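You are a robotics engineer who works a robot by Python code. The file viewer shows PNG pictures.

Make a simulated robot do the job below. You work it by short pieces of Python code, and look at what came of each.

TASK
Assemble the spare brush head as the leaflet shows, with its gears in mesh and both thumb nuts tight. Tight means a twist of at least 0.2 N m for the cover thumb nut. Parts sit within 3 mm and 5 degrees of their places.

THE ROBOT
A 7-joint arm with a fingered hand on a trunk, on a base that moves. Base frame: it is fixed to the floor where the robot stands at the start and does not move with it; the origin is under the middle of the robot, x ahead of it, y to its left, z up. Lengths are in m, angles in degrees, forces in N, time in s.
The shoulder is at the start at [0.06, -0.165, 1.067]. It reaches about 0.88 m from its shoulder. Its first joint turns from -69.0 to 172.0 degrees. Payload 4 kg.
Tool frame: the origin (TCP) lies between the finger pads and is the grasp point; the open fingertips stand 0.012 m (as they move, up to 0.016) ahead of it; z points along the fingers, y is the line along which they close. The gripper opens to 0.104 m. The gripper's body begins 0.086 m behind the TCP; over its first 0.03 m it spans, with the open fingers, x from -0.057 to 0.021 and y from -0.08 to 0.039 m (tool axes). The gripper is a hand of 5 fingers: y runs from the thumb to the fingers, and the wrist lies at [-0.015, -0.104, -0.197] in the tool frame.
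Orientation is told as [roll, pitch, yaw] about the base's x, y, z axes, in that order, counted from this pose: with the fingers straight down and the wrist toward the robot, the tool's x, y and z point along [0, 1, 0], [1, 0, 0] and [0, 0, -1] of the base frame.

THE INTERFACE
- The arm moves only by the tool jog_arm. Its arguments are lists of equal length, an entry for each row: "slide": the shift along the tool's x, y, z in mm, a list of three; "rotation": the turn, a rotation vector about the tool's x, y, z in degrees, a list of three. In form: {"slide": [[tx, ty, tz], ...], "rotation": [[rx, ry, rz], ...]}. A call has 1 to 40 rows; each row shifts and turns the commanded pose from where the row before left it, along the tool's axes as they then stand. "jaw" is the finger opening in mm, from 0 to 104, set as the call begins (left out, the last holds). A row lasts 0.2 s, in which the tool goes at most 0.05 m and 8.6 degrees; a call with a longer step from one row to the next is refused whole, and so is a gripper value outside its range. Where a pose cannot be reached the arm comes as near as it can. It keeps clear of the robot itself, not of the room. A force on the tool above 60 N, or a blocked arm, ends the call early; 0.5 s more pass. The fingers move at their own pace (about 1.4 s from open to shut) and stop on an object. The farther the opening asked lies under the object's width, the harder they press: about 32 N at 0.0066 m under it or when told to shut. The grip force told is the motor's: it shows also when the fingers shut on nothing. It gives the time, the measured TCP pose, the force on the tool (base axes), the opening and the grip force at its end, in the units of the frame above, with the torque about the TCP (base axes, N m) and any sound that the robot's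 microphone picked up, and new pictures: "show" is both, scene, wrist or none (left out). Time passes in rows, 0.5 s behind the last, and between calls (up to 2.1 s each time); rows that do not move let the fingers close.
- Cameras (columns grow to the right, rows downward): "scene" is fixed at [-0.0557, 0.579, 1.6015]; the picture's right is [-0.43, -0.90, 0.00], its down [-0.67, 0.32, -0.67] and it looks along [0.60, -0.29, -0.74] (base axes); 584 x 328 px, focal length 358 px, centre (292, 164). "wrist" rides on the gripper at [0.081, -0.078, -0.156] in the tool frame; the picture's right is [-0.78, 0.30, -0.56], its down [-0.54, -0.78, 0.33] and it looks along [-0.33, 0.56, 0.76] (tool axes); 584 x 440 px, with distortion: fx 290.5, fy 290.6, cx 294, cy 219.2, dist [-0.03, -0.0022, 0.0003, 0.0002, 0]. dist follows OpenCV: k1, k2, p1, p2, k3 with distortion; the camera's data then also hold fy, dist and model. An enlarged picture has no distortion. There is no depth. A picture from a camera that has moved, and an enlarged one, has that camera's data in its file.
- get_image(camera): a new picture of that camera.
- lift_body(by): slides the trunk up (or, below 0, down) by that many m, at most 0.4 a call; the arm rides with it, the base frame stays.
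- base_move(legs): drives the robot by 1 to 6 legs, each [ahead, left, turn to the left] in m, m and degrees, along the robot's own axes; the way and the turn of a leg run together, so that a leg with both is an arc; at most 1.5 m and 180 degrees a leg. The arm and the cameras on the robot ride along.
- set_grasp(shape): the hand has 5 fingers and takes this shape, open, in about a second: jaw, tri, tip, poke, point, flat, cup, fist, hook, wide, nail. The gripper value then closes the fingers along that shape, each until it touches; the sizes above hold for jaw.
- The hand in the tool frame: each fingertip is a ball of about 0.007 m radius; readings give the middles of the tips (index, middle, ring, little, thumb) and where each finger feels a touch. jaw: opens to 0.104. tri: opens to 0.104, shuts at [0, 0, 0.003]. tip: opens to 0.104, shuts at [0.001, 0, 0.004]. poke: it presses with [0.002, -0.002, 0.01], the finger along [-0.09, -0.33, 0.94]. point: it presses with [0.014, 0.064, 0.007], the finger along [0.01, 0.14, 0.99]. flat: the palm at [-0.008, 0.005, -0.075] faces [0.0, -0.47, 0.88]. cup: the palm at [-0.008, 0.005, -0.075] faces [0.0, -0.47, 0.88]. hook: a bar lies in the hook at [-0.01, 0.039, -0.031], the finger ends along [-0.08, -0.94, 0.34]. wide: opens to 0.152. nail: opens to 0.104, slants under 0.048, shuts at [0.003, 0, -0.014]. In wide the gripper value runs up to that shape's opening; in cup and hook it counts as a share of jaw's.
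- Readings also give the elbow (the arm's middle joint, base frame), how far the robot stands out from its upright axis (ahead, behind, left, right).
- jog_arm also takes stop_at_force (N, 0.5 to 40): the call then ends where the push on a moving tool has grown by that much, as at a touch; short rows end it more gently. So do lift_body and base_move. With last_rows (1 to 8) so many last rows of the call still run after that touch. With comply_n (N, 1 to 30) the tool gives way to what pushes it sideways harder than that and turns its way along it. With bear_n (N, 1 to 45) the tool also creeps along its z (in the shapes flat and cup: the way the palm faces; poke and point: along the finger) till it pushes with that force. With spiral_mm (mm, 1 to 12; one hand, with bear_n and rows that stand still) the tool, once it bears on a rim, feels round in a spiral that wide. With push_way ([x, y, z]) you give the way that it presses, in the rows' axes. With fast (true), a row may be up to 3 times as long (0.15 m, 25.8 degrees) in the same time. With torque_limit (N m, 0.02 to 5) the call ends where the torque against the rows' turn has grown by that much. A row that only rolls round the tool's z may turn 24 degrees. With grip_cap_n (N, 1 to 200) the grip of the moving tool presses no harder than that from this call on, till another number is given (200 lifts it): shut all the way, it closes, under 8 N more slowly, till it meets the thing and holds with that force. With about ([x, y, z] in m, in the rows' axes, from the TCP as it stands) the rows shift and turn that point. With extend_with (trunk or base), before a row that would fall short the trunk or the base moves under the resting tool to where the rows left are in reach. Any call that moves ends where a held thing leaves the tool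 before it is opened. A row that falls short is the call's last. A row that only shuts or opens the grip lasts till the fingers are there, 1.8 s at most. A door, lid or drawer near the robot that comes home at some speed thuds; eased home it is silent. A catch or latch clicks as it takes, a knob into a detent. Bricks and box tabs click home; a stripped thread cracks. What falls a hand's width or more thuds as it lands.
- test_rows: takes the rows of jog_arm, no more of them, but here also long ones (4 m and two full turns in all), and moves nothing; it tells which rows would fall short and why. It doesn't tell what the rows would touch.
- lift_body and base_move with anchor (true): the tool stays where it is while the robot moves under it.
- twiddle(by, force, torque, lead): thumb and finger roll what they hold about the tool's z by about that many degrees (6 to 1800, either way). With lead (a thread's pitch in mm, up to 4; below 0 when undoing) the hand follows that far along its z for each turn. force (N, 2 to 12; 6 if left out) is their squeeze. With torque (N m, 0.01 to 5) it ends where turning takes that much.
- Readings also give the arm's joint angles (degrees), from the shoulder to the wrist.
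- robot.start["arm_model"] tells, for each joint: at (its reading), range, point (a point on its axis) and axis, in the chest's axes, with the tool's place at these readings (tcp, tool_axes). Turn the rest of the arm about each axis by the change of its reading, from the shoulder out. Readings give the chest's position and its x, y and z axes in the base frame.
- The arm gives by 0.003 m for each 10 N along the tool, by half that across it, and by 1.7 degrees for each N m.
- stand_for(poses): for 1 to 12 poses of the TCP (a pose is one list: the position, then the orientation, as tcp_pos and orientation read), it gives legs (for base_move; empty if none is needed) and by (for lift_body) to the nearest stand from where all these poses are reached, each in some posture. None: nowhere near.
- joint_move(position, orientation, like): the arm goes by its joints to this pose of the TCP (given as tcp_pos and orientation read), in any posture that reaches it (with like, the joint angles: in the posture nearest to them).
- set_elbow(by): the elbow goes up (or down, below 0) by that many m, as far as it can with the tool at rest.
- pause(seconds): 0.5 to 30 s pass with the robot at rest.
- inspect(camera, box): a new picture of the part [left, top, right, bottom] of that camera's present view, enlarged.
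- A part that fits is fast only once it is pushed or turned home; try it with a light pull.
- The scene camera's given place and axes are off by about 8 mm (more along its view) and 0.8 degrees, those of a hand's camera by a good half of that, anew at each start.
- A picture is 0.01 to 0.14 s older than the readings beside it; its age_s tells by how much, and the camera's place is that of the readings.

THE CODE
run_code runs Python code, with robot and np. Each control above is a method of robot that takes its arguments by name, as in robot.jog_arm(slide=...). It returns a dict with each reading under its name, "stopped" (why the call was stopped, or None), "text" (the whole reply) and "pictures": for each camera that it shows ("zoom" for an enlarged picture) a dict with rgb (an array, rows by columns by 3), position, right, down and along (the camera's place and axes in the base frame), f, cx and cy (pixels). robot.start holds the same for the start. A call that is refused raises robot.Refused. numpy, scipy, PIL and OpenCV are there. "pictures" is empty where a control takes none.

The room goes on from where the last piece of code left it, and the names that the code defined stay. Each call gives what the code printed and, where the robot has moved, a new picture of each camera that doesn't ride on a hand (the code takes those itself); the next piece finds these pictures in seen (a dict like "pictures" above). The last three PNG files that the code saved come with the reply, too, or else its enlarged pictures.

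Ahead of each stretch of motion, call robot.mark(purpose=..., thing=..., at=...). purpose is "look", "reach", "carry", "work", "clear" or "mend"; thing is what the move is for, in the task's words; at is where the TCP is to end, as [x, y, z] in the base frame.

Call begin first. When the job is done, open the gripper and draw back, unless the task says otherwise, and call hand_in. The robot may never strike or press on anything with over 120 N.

Request:
begin()

```text
The code runs in /workdir/runs/start0.
clock: 0.0
tcp_pos: [0.1926, 0.2463, 1.2067]
orientation: [-0.1, 0.1, -0.1]
wrist_force: [-0.8, 0.2, 0.3]
torque: [0.02, -0.01, 0.01]
gripper_width: 0.1036
finger_force: 0.2
shape: jaw
fingertips: [[0.0059, 0.0584, 0.0024], [-0.011, 0.0588, 0.0046], [-0.0282, 0.0593, 0.0001], [-0.0432, 0.0571, -0.019], [0.0001, -0.0594, 0.0021]]
joint angles: [147.3, -16.4, -61.8, 83.2, 108.3, -113.1, 108.2]
elbow: [0.2248, -0.0502, 1.3431]
trunk travel left (down, up): [-0.562, 0.348]
robot x, y, heading: [0.0022, 0.0051, -0.0]
stands out: [0.307, 0.24, 0.279, 0.24]
chest position: [0.0011, 0.0018, 1.0674]
chest axes: [[1.0, 0.0, -0.0011], [0.0, 1.0, -0.0002], [0.0011, 0.0002, 1.0]]
at 0 s; pictures: scene
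```

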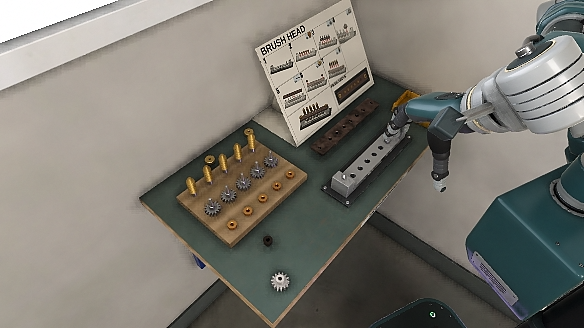

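```python
from PIL import Image
import json
print({k:v for k,v in robot.start.items() if k not in('pictures','text')})
def save(p,name,s=1):
    im=Image.fromarray(p['rgb'])
    if s!=1: im=im.resize((int(im.width*s),int(im.height*s)),Image.LANCZOS)
    im.save(name)
r=robot.inspect(camera='scene',box=[250,0,380,150]); z1=r['pictures']['zoom']; save(z1,'z1.png')
print({k:v for k,v in z1.items() if k!='rgb'}, z1['rgb'].shape)
r=robot.inspect(camera='scene',box=[170,115,320,255]); z2=r['pictures']['zoom']; save(z2,'z2.png')
r=robot.inspect(camera='scene',box=[300,80,440,215]); z3=r['pictures']['zoom']; save(z3,'z3.png')
```

```text
{'stopped': None, 'clock': 0.0, 'tcp_pos': [0.1926, 0.2463, 1.2067], 'orientation': [-0.1, 0.1, -0.1], 'wrist_force': [-0.8, 0.2, 0.3], 'torque': [0.02, -0.01, 0.01], 'gripper_width': 0.1036, 'finger_force': 0.2, 'shape': 'jaw', 'fingertips': [[0.0059, 0.0584, 0.0024], [-0.011, 0.0588, 0.0046], [-0.0282, 0.0593, 0.0001], [-0.0432, 0.0571, -0.019], [0.0001, -0.0594, 0.0021]], 'joint angles': [147.3, -16.4, -61.8, 83.2, 108.3, -113.1, 108.2], 'elbow': [0.2248, -0.0502, 1.3431], 'trunk travel left (down, up)': [-0.562, 0.348], 'robot x, y, heading': [0.0022, 0.0051, -0.0], 'stands out': [0.307, 0.24, 0.279, 0.24], 'chest position': [0.0011, 0.0018, 1.0674], 'chest axes': [[1.0, 0.0, -0.0011], [0.0, 1.0, -0.0002], [0.0011, 0.0002, 1.0]], 'arm_model': {'at': [147.33, -16.39, -61.82, 83.19, 108.29, -113.09, 108.24], 'range': [[-66.0, 170.0], [-23.0, 147.0], [-147.0, 147.0], [2.0, 144.0], [-164.0, 164.0], [-115.0, 115.0], [-172.0, 172.0]], 'point': [[0.0589, -0.0952, -0.0001], [0.0589, -0.1652, -0.0001], [0.1116, -0.1365, 0.0824], [0.224, -0.0524, 0.2756], [0.1877, 0.0406, 0.306], [0.0861, 0.2306, 0.3365], [0.1193, 0.2306, 0.2927]], 'axis': [[0.0, -1.0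, -0.0002], [0.8424, 0.0001, -0.5388], [0.5169, 0.2821, 0.8082], [-0.6707, -0.4532, 0.5872], [-0.4668, 0.8731, 0.1406], [0.7577, 0.313, 0.5726], [0.6025, 0.0014, -0.7981]], 'slides': [False, False, False, False, False, False, False], 'tcp': [0.1907, 0.2459, 0.1394], 'tool_axes': [[-0.0008, 1.0, 0.0012], [1.0, 0.0008, 0.0009], [0.0009, 0.0012, -1.0]]}}
{'position': array([-0.0557,  0.579 ,  1.6015]), 'right': array([-0.4335, -0.9012,  0.    ]), 'down': array([-0.6697,  0.3222, -0.6691]), 'along': array([ 0.603 , -0.2901, -0.7431]), 'f': 781.9, 'cx': 241.7, 'cy': 358.6, 'age_s': 0.128} (328, 584, 3)
at 0 s; pictures: z1.png, z2.png, z3.png
```

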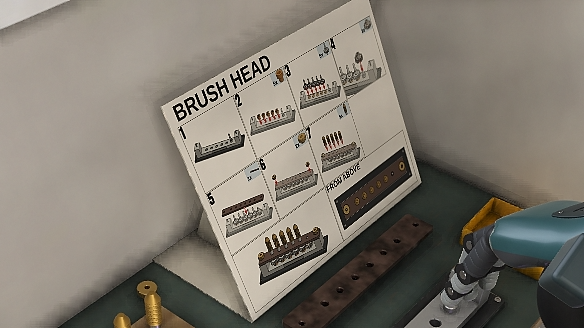

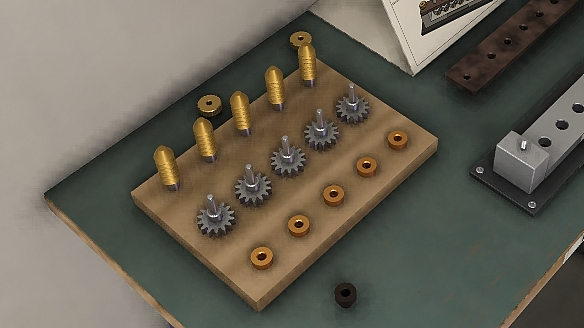

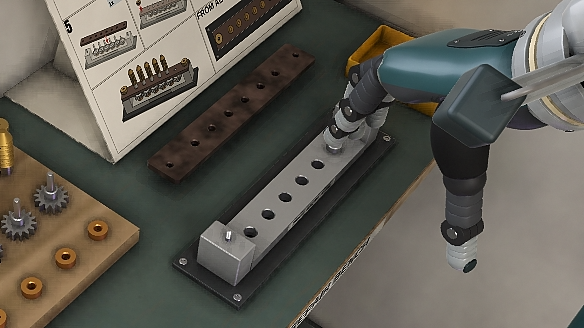

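```python
def zoom(cam,box,name=None,s=2):
    r=robot.inspect(camera=cam,box=box); z=r['pictures']['zoom']
    if name: save(z,name,s)
    return z
zoom('scene',[258,28,318,78],'z1.png');zoom('scene',[303,5,363,58],'z2.png');zoom('scene',[272,65,332,115],'z3.png');
```

```text
at 0 s; pictures: z1.png, z2.png, z3.png
```

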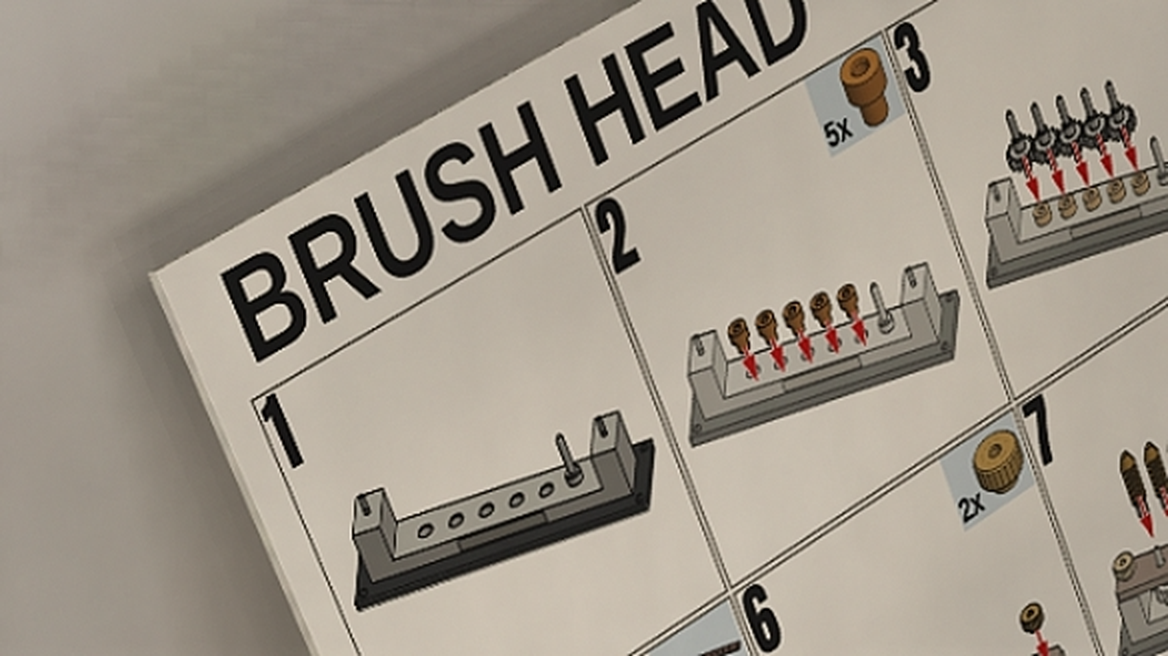

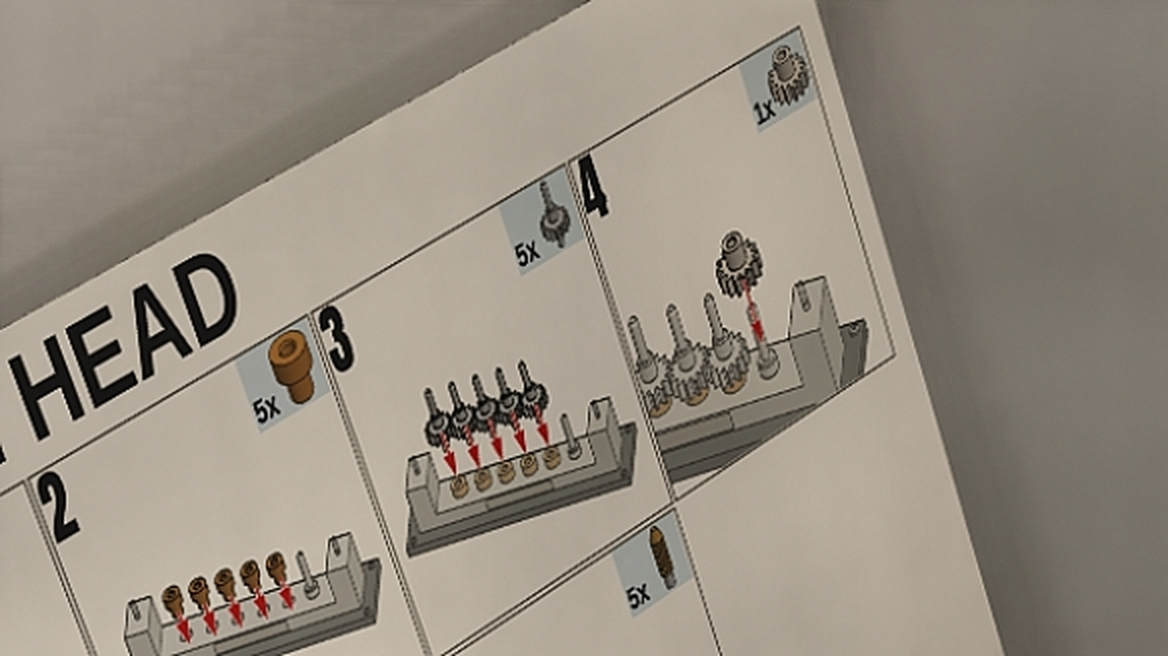

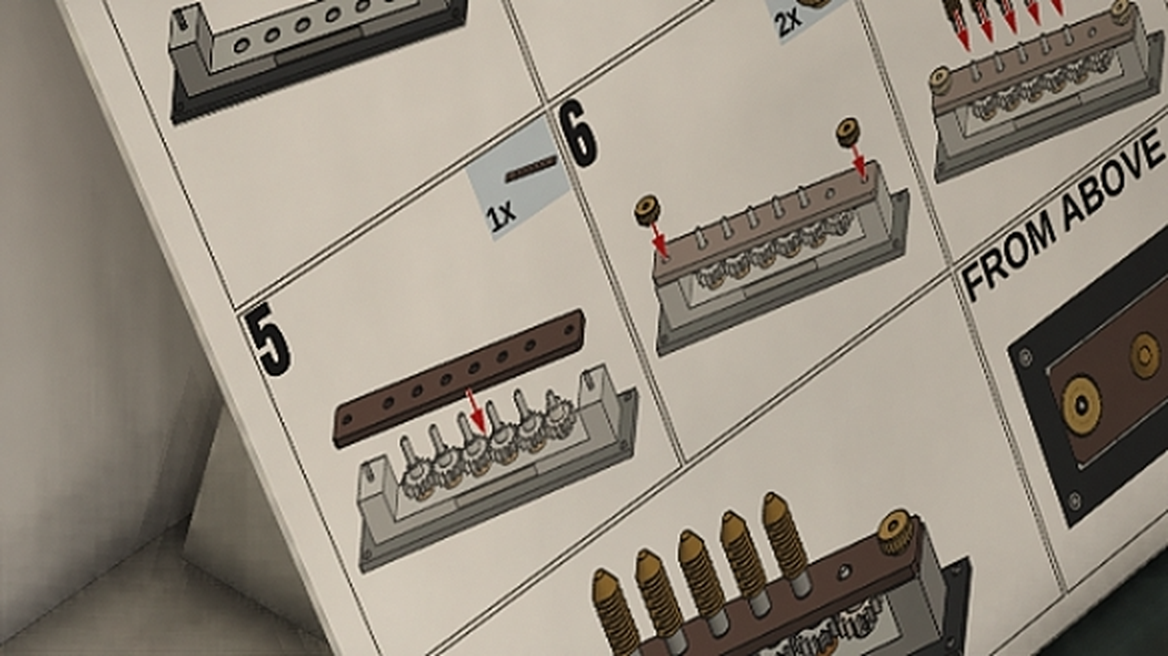

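```python
zoom('scene',[288,88,345,140],'z1.png');zoom('scene',[315,45,380,110],'z2.png');
r=robot.get_image(camera='wrist'); w=r['pictures']['wrist']; save(w,'w.png',2); print({k:v for k,v in w.items() if k!='rgb'})
```

```text
{'position': array([0.1153, 0.3268, 1.3603]), 'right': array([ 0.2988, -0.7754,  0.5563]), 'down': array([-0.776 , -0.5367, -0.3314]), 'along': array([ 0.5555, -0.3327, -0.7621]), 'f': 290.5, 'cx': 294.0, 'cy': 219.2, 'fy': 290.6, 'dist': array([-0.03  , -0.0022,  0.0003,  0.0002,  0.    ]), 'model': 'radial', 'age_s': 0.107}
at 0 s; pictures: z1.png, z2.png, w.png
```

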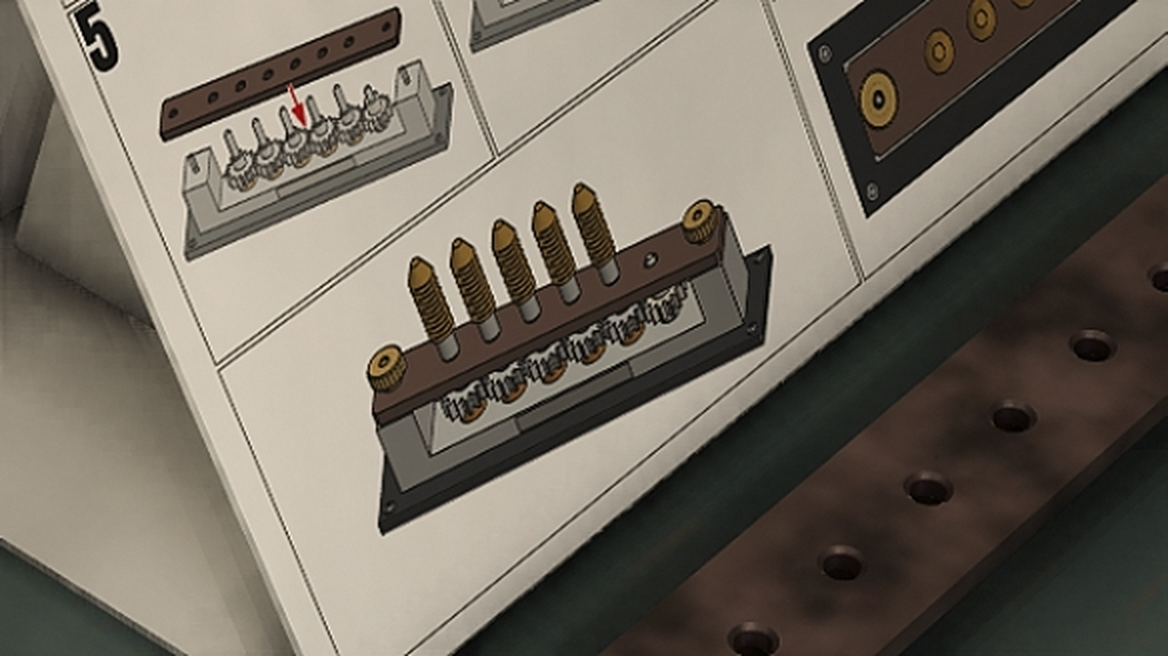

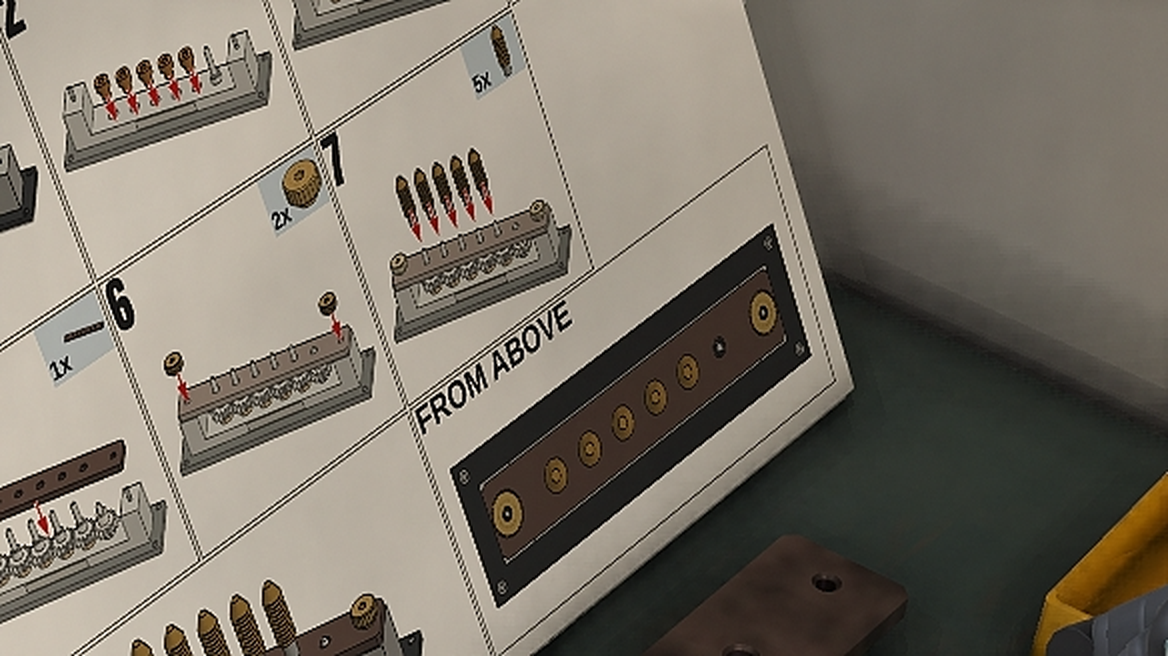

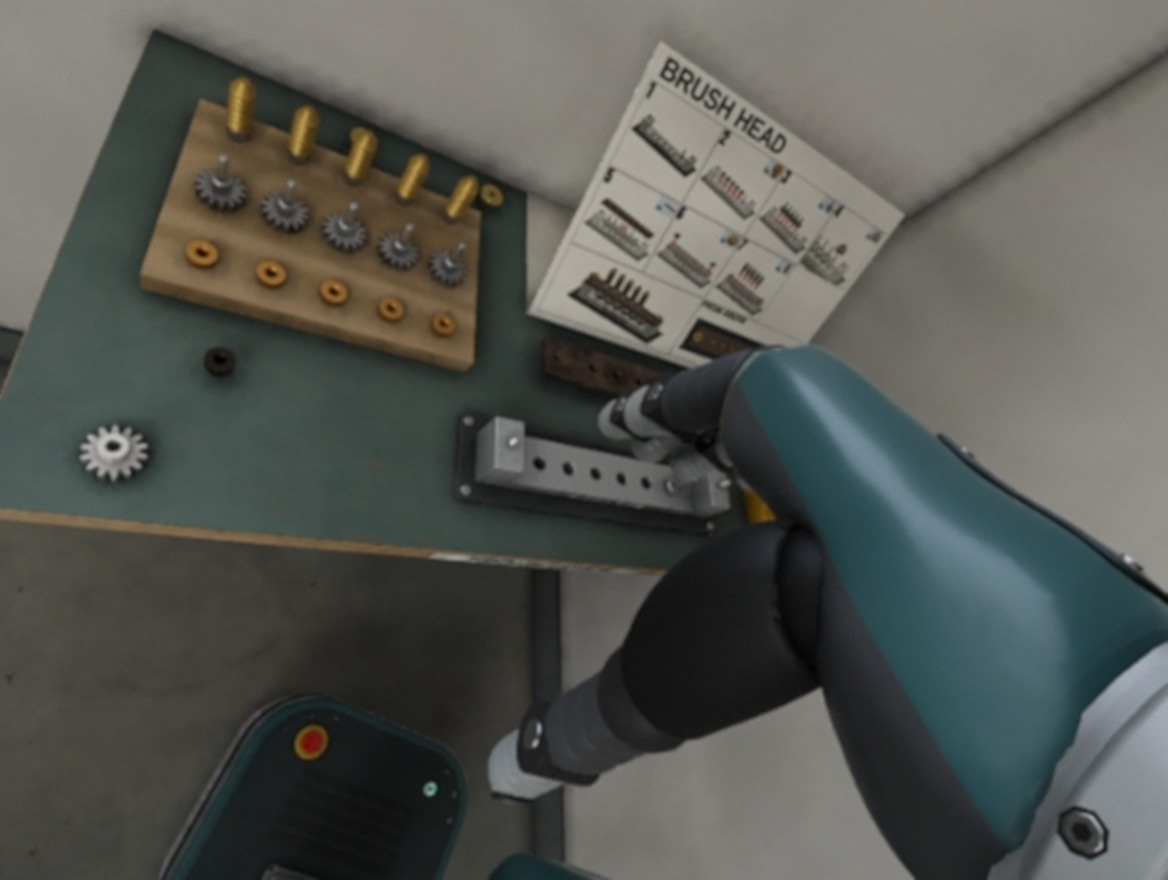

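```python
W0=w
a=zoom('wrist',[60,25,260,200],'z1.png');b=zoom('wrist',[215,150,385,280],'z2.png');c=zoom('wrist',[20,155,140,255],'z3.png')
for z in (a,b,c): print({k:v for k,v in z.items() if k!='rgb'}, z['rgb'].shape)
```

```text
{'position': array([0.1153, 0.3268, 1.3603]), 'right': array([ 0.2988, -0.7754,  0.5563]), 'down': array([-0.776 , -0.5367, -0.3314]), 'along': array([ 0.5555, -0.3327, -0.7621]), 'f': 703.1, 'cx': 627.9, 'cy': 489.2, 'age_s': 0.107} (443, 584, 3)
{'position': array([0.1153, 0.3268, 1.3603]), 'right': array([ 0.2988, -0.7754,  0.5563]), 'down': array([-0.776 , -0.5367, -0.3314]), 'along': array([ 0.5555, -0.3327, -0.7621]), 'f': 985.8, 'cx': 271.4, 'cy': 235.7, 'age_s': 0.107} (443, 584, 3)
{'position': array([0.1153, 0.3268, 1.3603]), 'right': array([ 0.2988, -0.7754,  0.5563]), 'down': array([-0.776 , -0.5367, -0.3314]), 'along': array([ 0.5555, -0.3327, -0.7621]), 'f': 1244.7, 'cx': 1231.9, 'cy': 284.7, 'age_s': 0.107} (443, 584, 3)
at 0 s; pictures: z1.png, z2.png, z3.png
```

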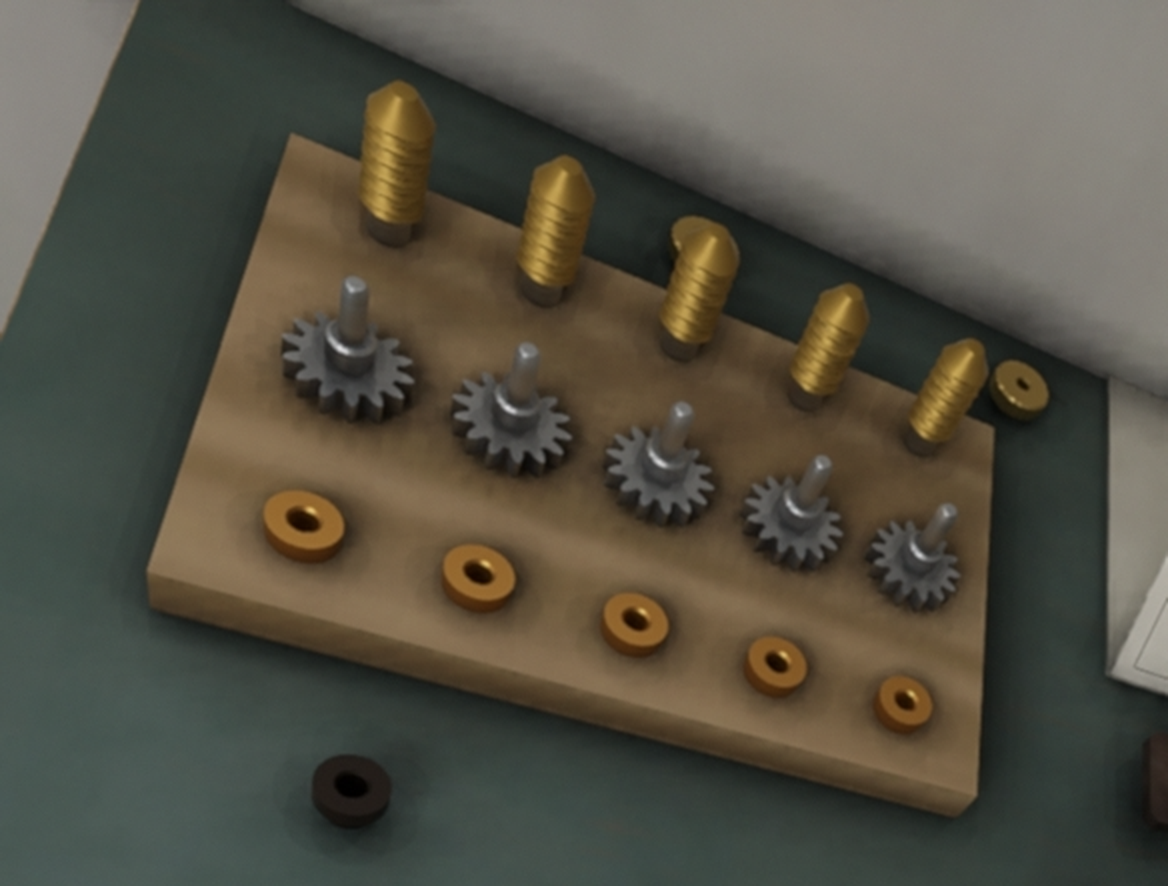

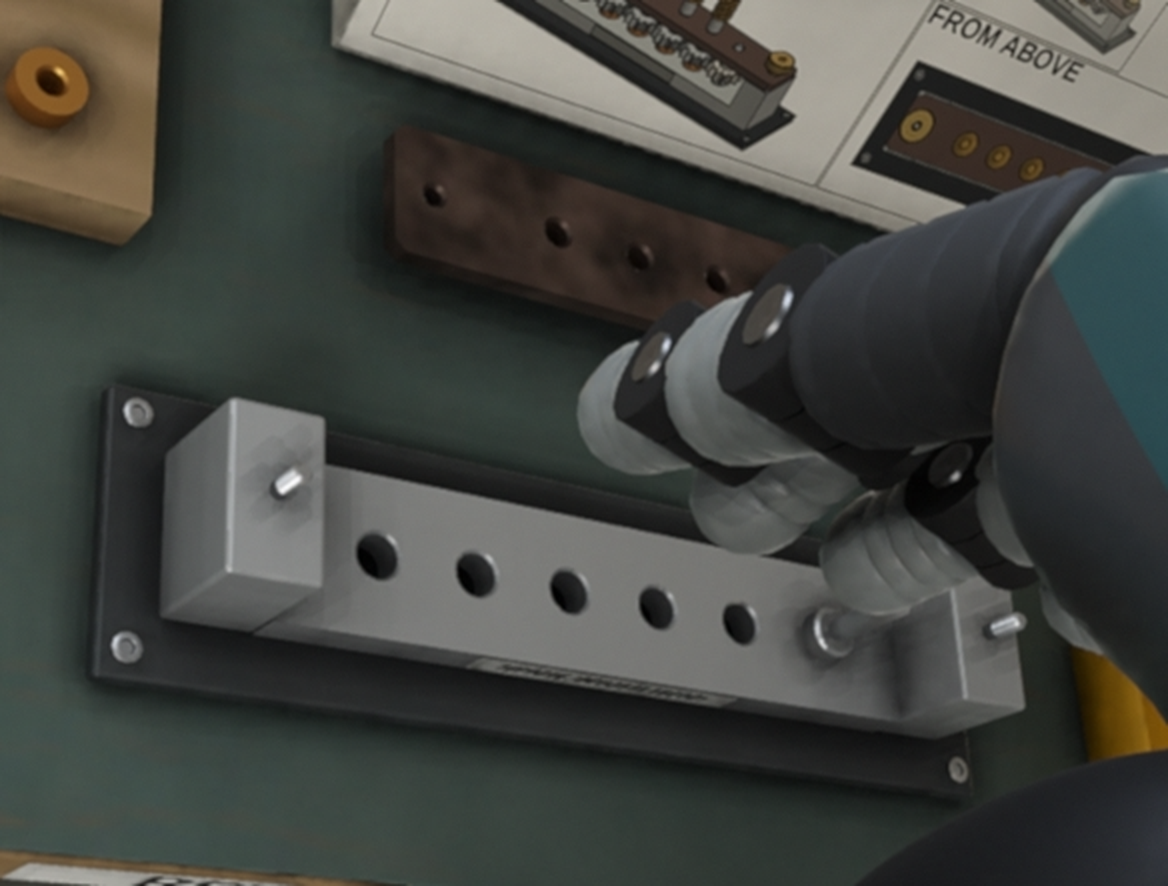

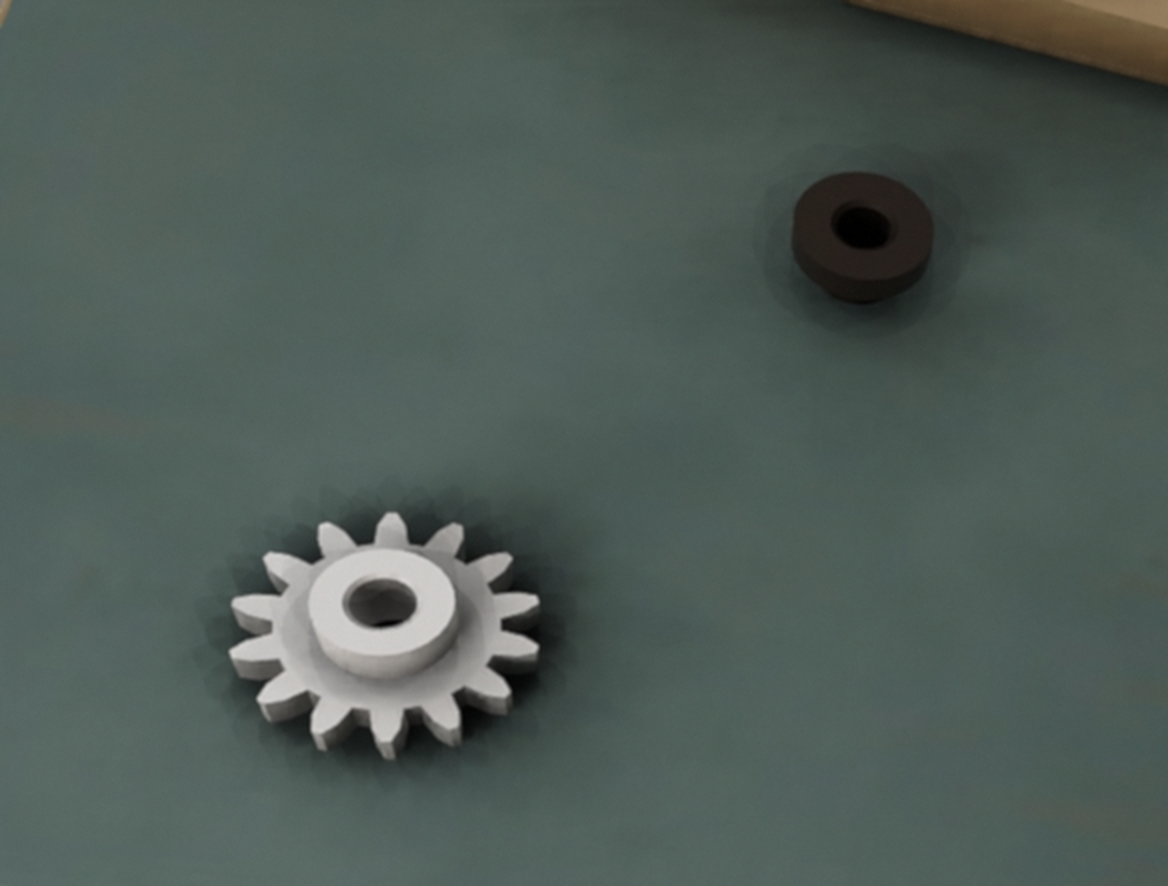

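```python
sa=zoom('scene',[180,160,270,235],'z1.png');sb=zoom('scene',[250,225,310,300],'z2.png');sc=zoom('scene',[315,130,415,210],'z3.png')
for z in (sa,sb,sc): print({k:v for k,v in z.items() if k!='rgb'}, z['rgb'].shape)
```

```text
{'position': array([-0.0557,  0.579 ,  1.6015]), 'right': array([-0.4335, -0.9012,  0.    ]), 'down': array([-0.6697,  0.3222, -0.6691]), 'along': array([ 0.603 , -0.2901, -0.7431]), 'f': 1563.7, 'cx': 585.0, 'cy': 17.5, 'age_s': 0.128} (328, 584, 3)
{'position': array([-0.0557,  0.579 ,  1.6015]), 'right': array([-0.4335, -0.9012,  0.    ]), 'down': array([-0.6697,  0.3222, -0.6691]), 'along': array([ 0.603 , -0.2901, -0.7431]), 'f': 1563.7, 'cx': 344.5, 'cy': -266.8, 'age_s': 0.128} (328, 584, 3)
{'position': array([-0.0557,  0.579 ,  1.6015]), 'right': array([-0.4335, -0.9012,  0.    ]), 'down': array([-0.6697,  0.3222, -0.6691]), 'along': array([ 0.603 , -0.2901, -0.7431]), 'f': 1466.0, 'cx': -7.3, 'cy': 139.4, 'age_s': 0.128} (328, 584, 3)
at 0 s; pictures: z1.png, z2.png, z3.png
```

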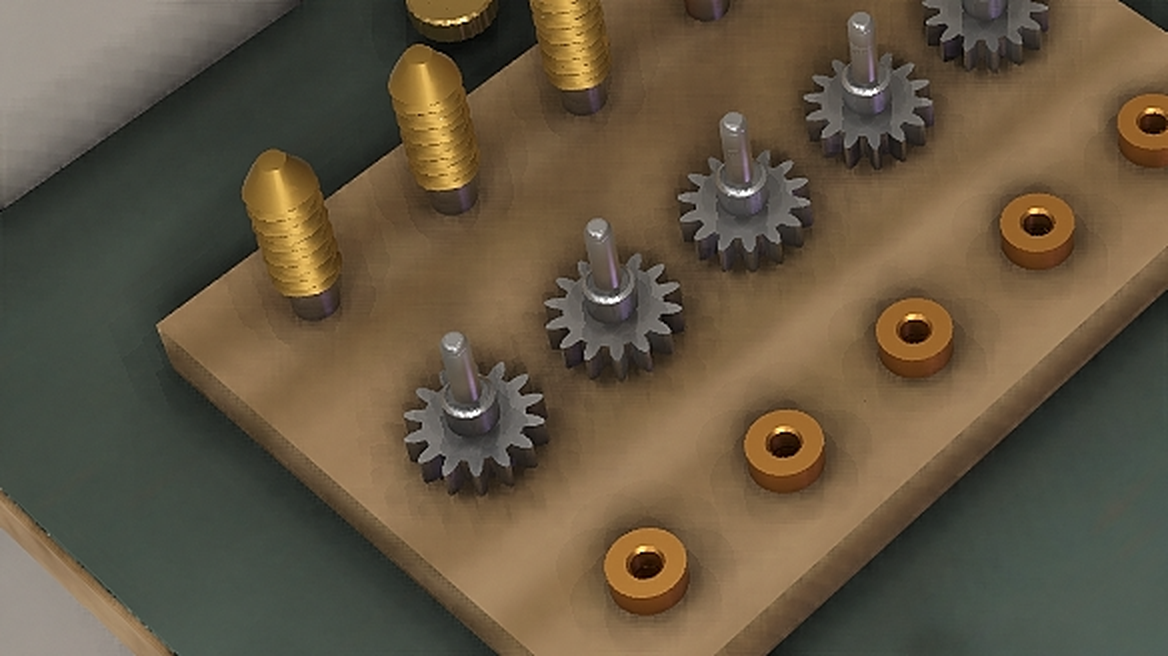

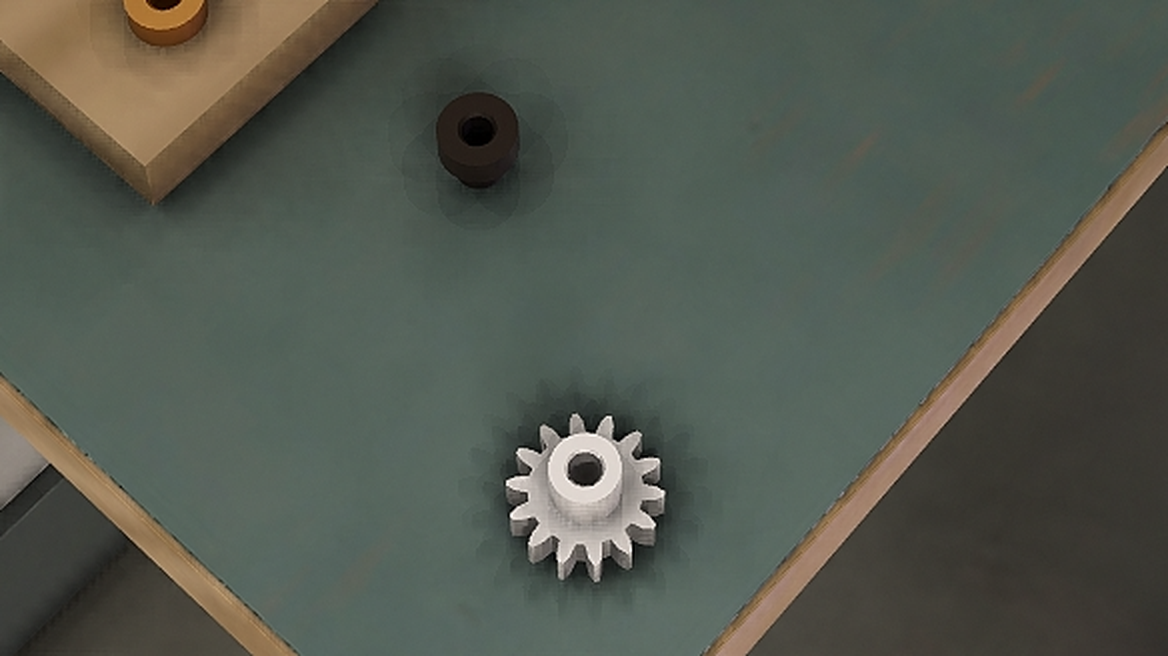

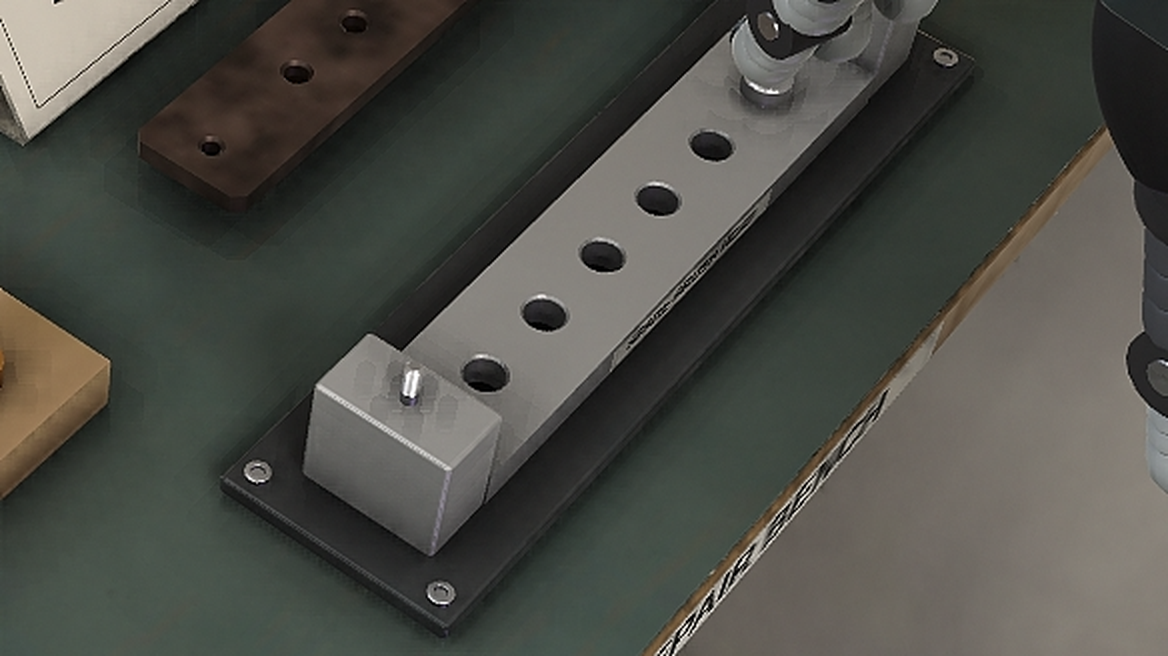

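```python
import cv2
from scipy.spatial.transform import Rotation as Rot
from scipy.optimize import least_squares
np.set_printoptions(precision=4,suppress=True,linewidth=160)
def ray(c,u,v):
    d=np.array(c['along'])+np.array(c['right'])*(u-c['cx'])/c['f']+np.array(c['down'])*(v-c['cy'])/c['f']
    return np.array(c['position']),d/np.linalg.norm(d)
def tri(rs):
    A=np.zeros((3,3));b=np.zeros(3)
    for o,d in rs:
        M=np.eye(3)-np.outer(d,d);A+=M;b+=M@o
    p=np.linalg.solve(A,b)
    return p,[round(1000*np.linalg.norm(np.cross(p-o,d)),1) for o,d in rs]
def onz(c,u,v,z):
    o,d=ray(c,u,v);return o+d*(z-o[2])/d[2]
def proj(c,p):
    q=np.array(p)-c['position'];z=q@c['along']
    return np.stack([c['cx']+c['f']*(q@c['right'])/z,c['cy']+c['f']*(q@c['down'])/z],-1)
pairs={'b1':(a,(304,519),sa,(646,563)),'b2':(a,(479,571),sa,(784,443)),'b3':(a,(636,618),sa,(914,328)),'b4':(a,(777,661),sa,(1037,221)),'b5':(a,(905,699),sa,(1153,120)),
'g1top':(a,(355,285),sa,(453,341)),'g2top':(a,(528,350),sa,(597,227)),'g3top':(a,(682,409),sa,(732,120)),'g4top':(a,(822,462),sa,(860,20)),
'br1':(a,(399,88),sa,(272,156)),'br2':(a,(566,161),sa,(419,50)),
'traycorner':(a,(292,134),sa,(158,326)),'traycorner2':(a,(148,570),sb,(146,167)),
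'wg':(c,(381,602),sb,(584,467)),'dark':(c,(862,225),sb,(477,130)),
'h1':(b,(377,556),sc,(485,373)),'h2':(b,(476,574),sc,(545,313)),'h3':(b,(569,591),sc,(603,255)),'h4':(b,(657,608),sc,(658,199)),'h5':(b,(740,624),sc,(711,145)),
'scr1':(b,(138,412),sc,(258,471)),'scr2':(b,(126,647),sc,(440,593)),'scr3':(b,(958,769),sc,(945,57)),
'c0':(b,(434,195),sc,(211,146)),'c1':(b,(558,232),sc,(297,71)),'c2':(b,(640,257),sc,(354,21)),
'postA':(b,(231,571),sc,(451,470)),'postB':(b,(235,399),sc,(316,384)),'postC':(b,(321,585),sc,(501,417)),'postD':(b,(324,418),sc,(370,334)),'stud':(b,(296,475),sc,(412,371))}
P0={}
for k,(c1,p1,c2,p2) in pairs.items():
    p,e=tri([ray(c1,p1[0]/2,p1[1]/2),ray(c2,p2[0]/2,p2[1]/2)]);P0[k]=p;print(k,p,e)
```

```text
b1 [0.4163 0.5057 0.8668] [np.float64(9.1), np.float64(9.1)]
b2 [0.4398 0.4572 0.8632] [np.float64(8.7), np.float64(8.7)]
b3 [0.464  0.408  0.8592] [np.float64(8.7), np.float64(8.7)]
b4 [0.489  0.3579 0.854 ] [np.float64(8.5), np.float64(8.5)]
b5 [0.5155 0.3068 0.8475] [np.float64(8.1), np.float64(8.1)]
g1top [0.4835 0.5344 0.9032] [np.float64(8.5), np.float64(8.5)]
g2top [0.5073 0.4858 0.9002] [np.float64(8.2), np.float64(8.2)]
g3top [0.5317 0.4367 0.8964] [np.float64(8.0), np.float64(8.0)]
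g4top [0.5578 0.3867 0.891 ] [np.float64(7.4), np.float64(7.4)]
br1 [0.5492 0.5632 0.9256] [np.float64(8.7), np.float64(8.7)]
br2 [0.5728 0.5148 0.9234] [np.float64(8.1), np.float64(8.1)]
traycorner [0.5635 0.6082 0.8555] [np.float64(8.8), np.float64(8.8)]
traycorner2 [0.3722 0.5267 0.8605] [np.float64(9.1), np.float64(9.1)]
wg [0.2434 0.4553 0.8671] [np.float64(10.4), np.float64(10.4)]
dark [0.3454 0.4425 0.8583] [np.float64(9.6), np.float64(9.6)]
h1 [0.45   0.1382 0.8236] [np.float64(9.3), np.float64(9.3)]
h2 [0.473  0.0972 0.8113] [np.float64(9.0), np.float64(9.0)]
h3 [0.4985 0.0531 0.7962] [np.float64(8.7), np.float64(8.7)]
h4 [0.531  0.0019 0.7721] [np.float64(8.5), np.float64(8.5)]
h5 [ 0.5721 -0.0589  0.7377] [np.float64(8.3), np.float64(8.3)]
scr1 [0.4465 0.2303 0.8234] [np.float64(9.2), np.float64(9.2)]
scr2 [0.3708 0.2043 0.8337] [np.float64(10.2), np.float64(10.2)]
scr3 [ 0.7062 -0.341   0.5559] [np.float64(9.4), np.float64(9.4)]
c0 [0.6014 0.1668 0.8105] [np.float64(6.7), np.float64(6.7)]
c1 [0.6353 0.1096 0.797 ] [np.float64(6.1), np.float64(6.1)]
c2 [0.665  0.0651 0.7815] [np.float64(5.5), np.float64(5.5)]
postA [0.3921 0.1935 0.867 ] [np.float64(9.1), np.float64(9.1)]
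postB [0.4465 0.2124 0.8601] [np.float64(8.5), np.float64(8.5)]
postC [0.4067 0.165  0.8623] [np.float64(8.9), np.float64(8.9)]
postD [0.4619 0.1827 0.8547] [np.float64(8.0), np.float64(8.0)]
stud [0.4252 0.1902 0.8778] [np.float64(9.0), np.float64(9.0)]
at 0 s; pictures: none, as the robot has not moved
```

```python
sd=zoom('scene',[120,170,400,328],'z1.png');se=zoom('scene',[195,115,305,200],'z2.png');sf=zoom('scene',[300,85,420,165],'z3.png')
```

```text
at 0 s; pictures: z1.png, z2.png, z3.png
```

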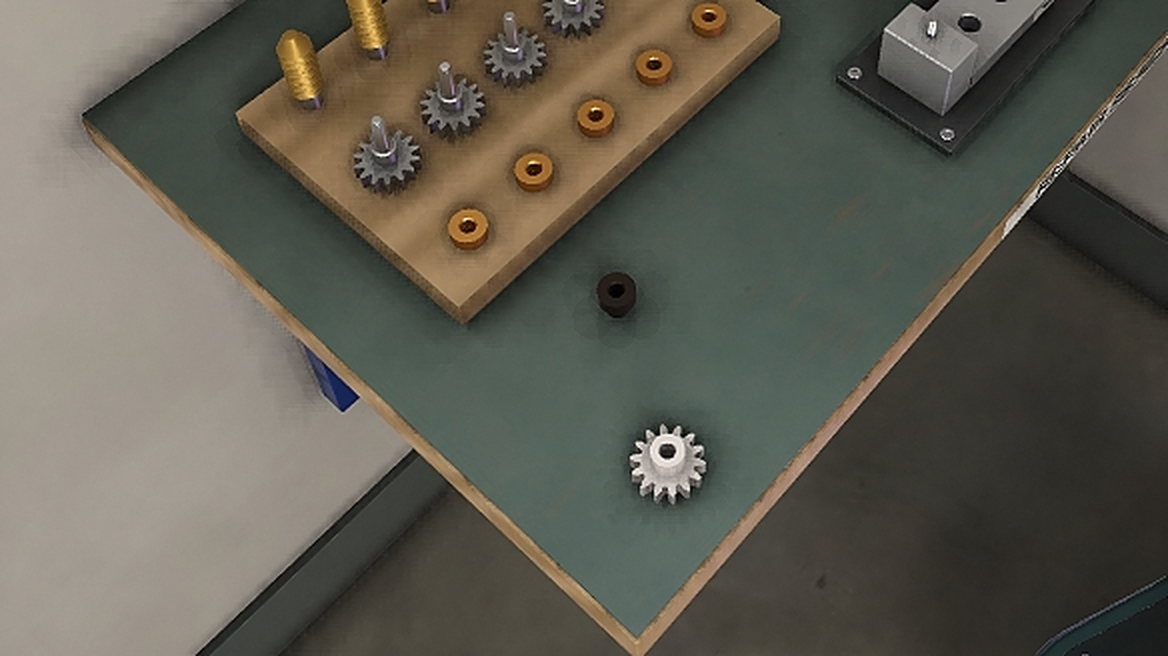

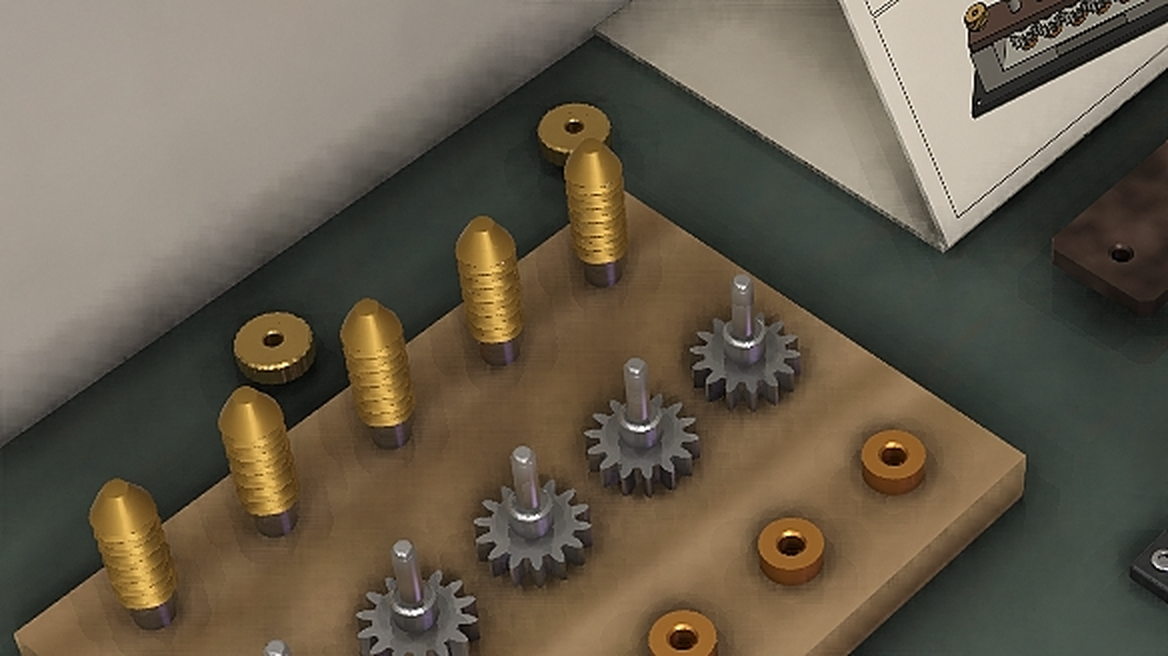

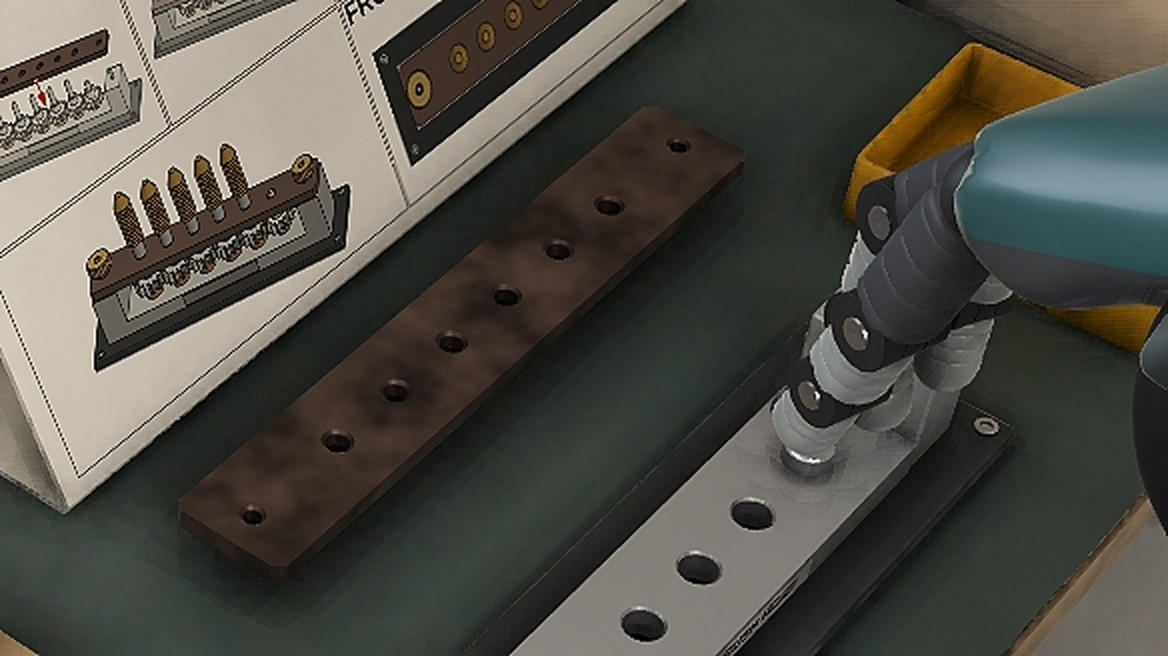

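```python
OBS=[] # (name, camtype, camdict, u, v, sigma_px)
def cam_only(c): return {k:(np.array(v,float) if k in('position','right','down','along') else v) for k,v in c.items() if k!='rgb'}
def add(name,typ,c,u,v,s=2,sig=0.6): OBS.append((name,typ,cam_only(c),u/s,v/s,sig))
for k,(c1,p1,c2,p2) in pairs.items():
    add(k,'w',c1,*p1);add(k,'s',c2,*p2)
add('g5top','w',a,947,511);add('g5top','s',se,741,283)
add('br3','w',a,716,228);add('br3','s',se,367,304)
add('br4','w',a,849,289);add('br4','s',se,484,221)
add('br5','w',a,972,343);add('br5','s',se,592,144)
add('nut2','w',a,1023,384);add('nut2','s',se,574,126)
add('traycorner3','w',a,994,428);add('traycorner3','s',se,628,190,sig=2)
add('traycorner4','w',a,976,795);add('traycorner4','s',se,1025,456)
GROUP={}
for g,ns in {'bz':['b1','b2','b3','b4','b5'],'gz':['g%dtop'%i for i in range(1,6)],'brz':['br%d'%i for i in range(1,6)],'tz':['traycorner','traycorner2','traycorner3','traycorner4'],'hz':['h%d'%i for i in range(1,6)],'sz':['scr1','scr2','scr3'],'cz':['c0','c1','c2'],'pz':['postA','postB','postC','postD']}.items():
    for n in ns: GROUP[n]=g
CAL={'s':np.zeros(6),'w':np.zeros(6)}
def corr(c,x):
    R=np.stack([c['right'],c['down'],c['along']],1)
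    U,_,Vt=np.linalg.svd(R);R=U@Vt
    R2=R@Rot.from_rotvec(x[:3]).as_matrix()
    d=dict(c);d['position']=np.array(c['position'])+R@x[3:];d['right'],d['down'],d['along']=R2.T
    return d
def bundle(OBS,extra=None,verbose=True):
    names=sorted({o[0] for o in OBS}); groups=sorted({GROUP[n] for n in names if n in GROUP})
    x0=[CAL['s'],CAL['w']]+[P0.get(n,np.array([.5,.3,.86])) for n in names]+[np.full(len(groups),.86)]
    x0=np.concatenate(x0); ix={n:12+3*i for i,n in enumerate(names)}; ig={g:12+3*len(names)+i for i,g in enumerate(groups)}
    def f(x):
        r=[x[0:3]/np.radians(.6),x[3:6]/np.array([.006,.006,.012]),x[6:9]/np.radians(.35),x[9:12]/np.array([.0035,.0035,.006])]
        for n,t,c,u,v,s in OBS:
            cc=corr(c,x[0:6] if t=='s' else x[6:12]); r.append((proj(cc,x[ix[n]:ix[n]+3])-[u,v])/s)
        for n in names:
            if n in GROUP: r.append([(x[ix[n]+2]-x[ig[GROUP[n]]])/.0002])
        return np.concatenate(r)
    s=least_squares(f,x0,loss='soft_l1',x_scale=0.01)
    x=s.x;CAL['s']=x[:6];CAL['w']=x[6:12]
    for n in names:P0[n]=x[ix[n]:ix[n]+3]
    if verbose:
        print('cost',s.cost,'scene',np.degrees(x[:3]),x[3:6]*1000,'wrist',np.degrees(x[6:9]),x[9:12]*1000)
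        for n in names:print(n,P0[n])
    return s
s=bundle(OBS); print(np.round(s.fun[12:12+2*len(OBS)],1))
```

```text
cost 16.747414801231937 scene [-0.5184  0.8414 -0.5391] [ 2.3174  2.0259 -2.8776] wrist [ 0.0266 -0.2483  0.1821] [ 0.1163 -1.0324  0.5134]
b1 [0.3953 0.4986 0.8864]
b2 [0.4155 0.4518 0.8863]
b3 [0.436  0.4047 0.8864]
b4 [0.456  0.3577 0.8864]
b5 [0.4762 0.3107 0.8864]
br1 [0.5208 0.5533 0.9453]
br2 [0.541  0.5065 0.9453]
br3 [0.561  0.4598 0.9453]
br4 [0.5803 0.413  0.9453]
br5 [0.6003 0.3667 0.9453]
c0 [0.5329 0.1912 0.8787]
c1 [0.5522 0.1461 0.8787]
c2 [0.5658 0.1146 0.8787]
dark [0.3283 0.438  0.8762]
g1top [0.4588 0.5259 0.9227]
g2top [0.4791 0.4789 0.9227]
g3top [0.4992 0.432  0.9227]
g4top [0.5193 0.385  0.9227]
g5top [0.5386 0.3383 0.9227]
h1 [0.4074 0.1591 0.8767]
h2 [0.421  0.1274 0.8767]
h3 [0.4346 0.0957 0.8767]
h4 [0.4481 0.064  0.8767]
h5 [0.4616 0.0323 0.8767]
nut2 [0.6882 0.3447 0.87  ]
postA [0.3616 0.2051 0.9051]
postB [0.4077 0.2251 0.9051]
postC [0.3726 0.1805 0.9052]
postD [0.4185 0.1998 0.9052]
scr1 [0.4118 0.2395 0.8644]
scr2 [0.3465 0.2117 0.8644]
scr3 [ 0.4716 -0.0803  0.8644]
stud [0.3882 0.2048 0.9216]
traycorner [0.5343 0.5963 0.8772]
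traycorner2 [0.3545 0.5194 0.8772]
traycorner3 [0.6428 0.3434 0.8772]
traycorner4 [0.4631 0.2666 0.8772]
wg [0.2321 0.4509 0.8776]
[-0.3  0.5 -0.2 -0.5 -0.6  0.6 -0.1 -0.8 -0.1  0.2 -0.1 -0.2  0.2 -0.1 -0.   0.2  0.3  0.1 -0.2  0.2 -0.1  0.2 -0.  -0.2 -0.   0.3 -0.2 -0.1  0.3 -0.1 -0.1
  0.3 -0.1 -0.   0.1 -0.1  0.5 -2.   0.4  0.8  0.5 -0.6  0.1  0.6 -0.6  0.9 -0.2 -0.8 -0.4  1.7 -0.4 -0.9  0.1 -0.9  1.   1.1 -0.1  0.2 -0.2 -0.3  0.3 -0.4
  0.1  0.5  0.1 -0.  -0.   0.2  0.2  0.3 -0.3  0.  -0.1 -0.2  0.2  0.  -0.3 -0.6  0.7  0.   0.2  0.1 -0.2  0.2 -0.1 -0.4  0.5  0.1 -0.   0.1 -0.1 -0.1 -0.2
  0.1  0.  -0.3  0.2  0.2 -0.3  0.1 -0.1 -0.2  0.2  0.1 -0.3  0.3 -0.1 -0.6 -0.1 -0.1  0.2 -0.1 -0.   0.5 -0.5 -0.3 -0.1  0.9 -0.7 -0.5  0.4 -1.1  0.5  1.4
 -0.2 -0.3  0.3 -0.1  0.  -0.6  0.4  0.2  1.4 -0.1 -0.4  1.1  0.4  0.3 -0.5  0.2 -0.   0.  -0.  -0.  -0.1  0.5 -1.9 -0.8 -0.6  0.   0.3 -0.5]
at 0 s; pictures: none, as the robot has not moved
```

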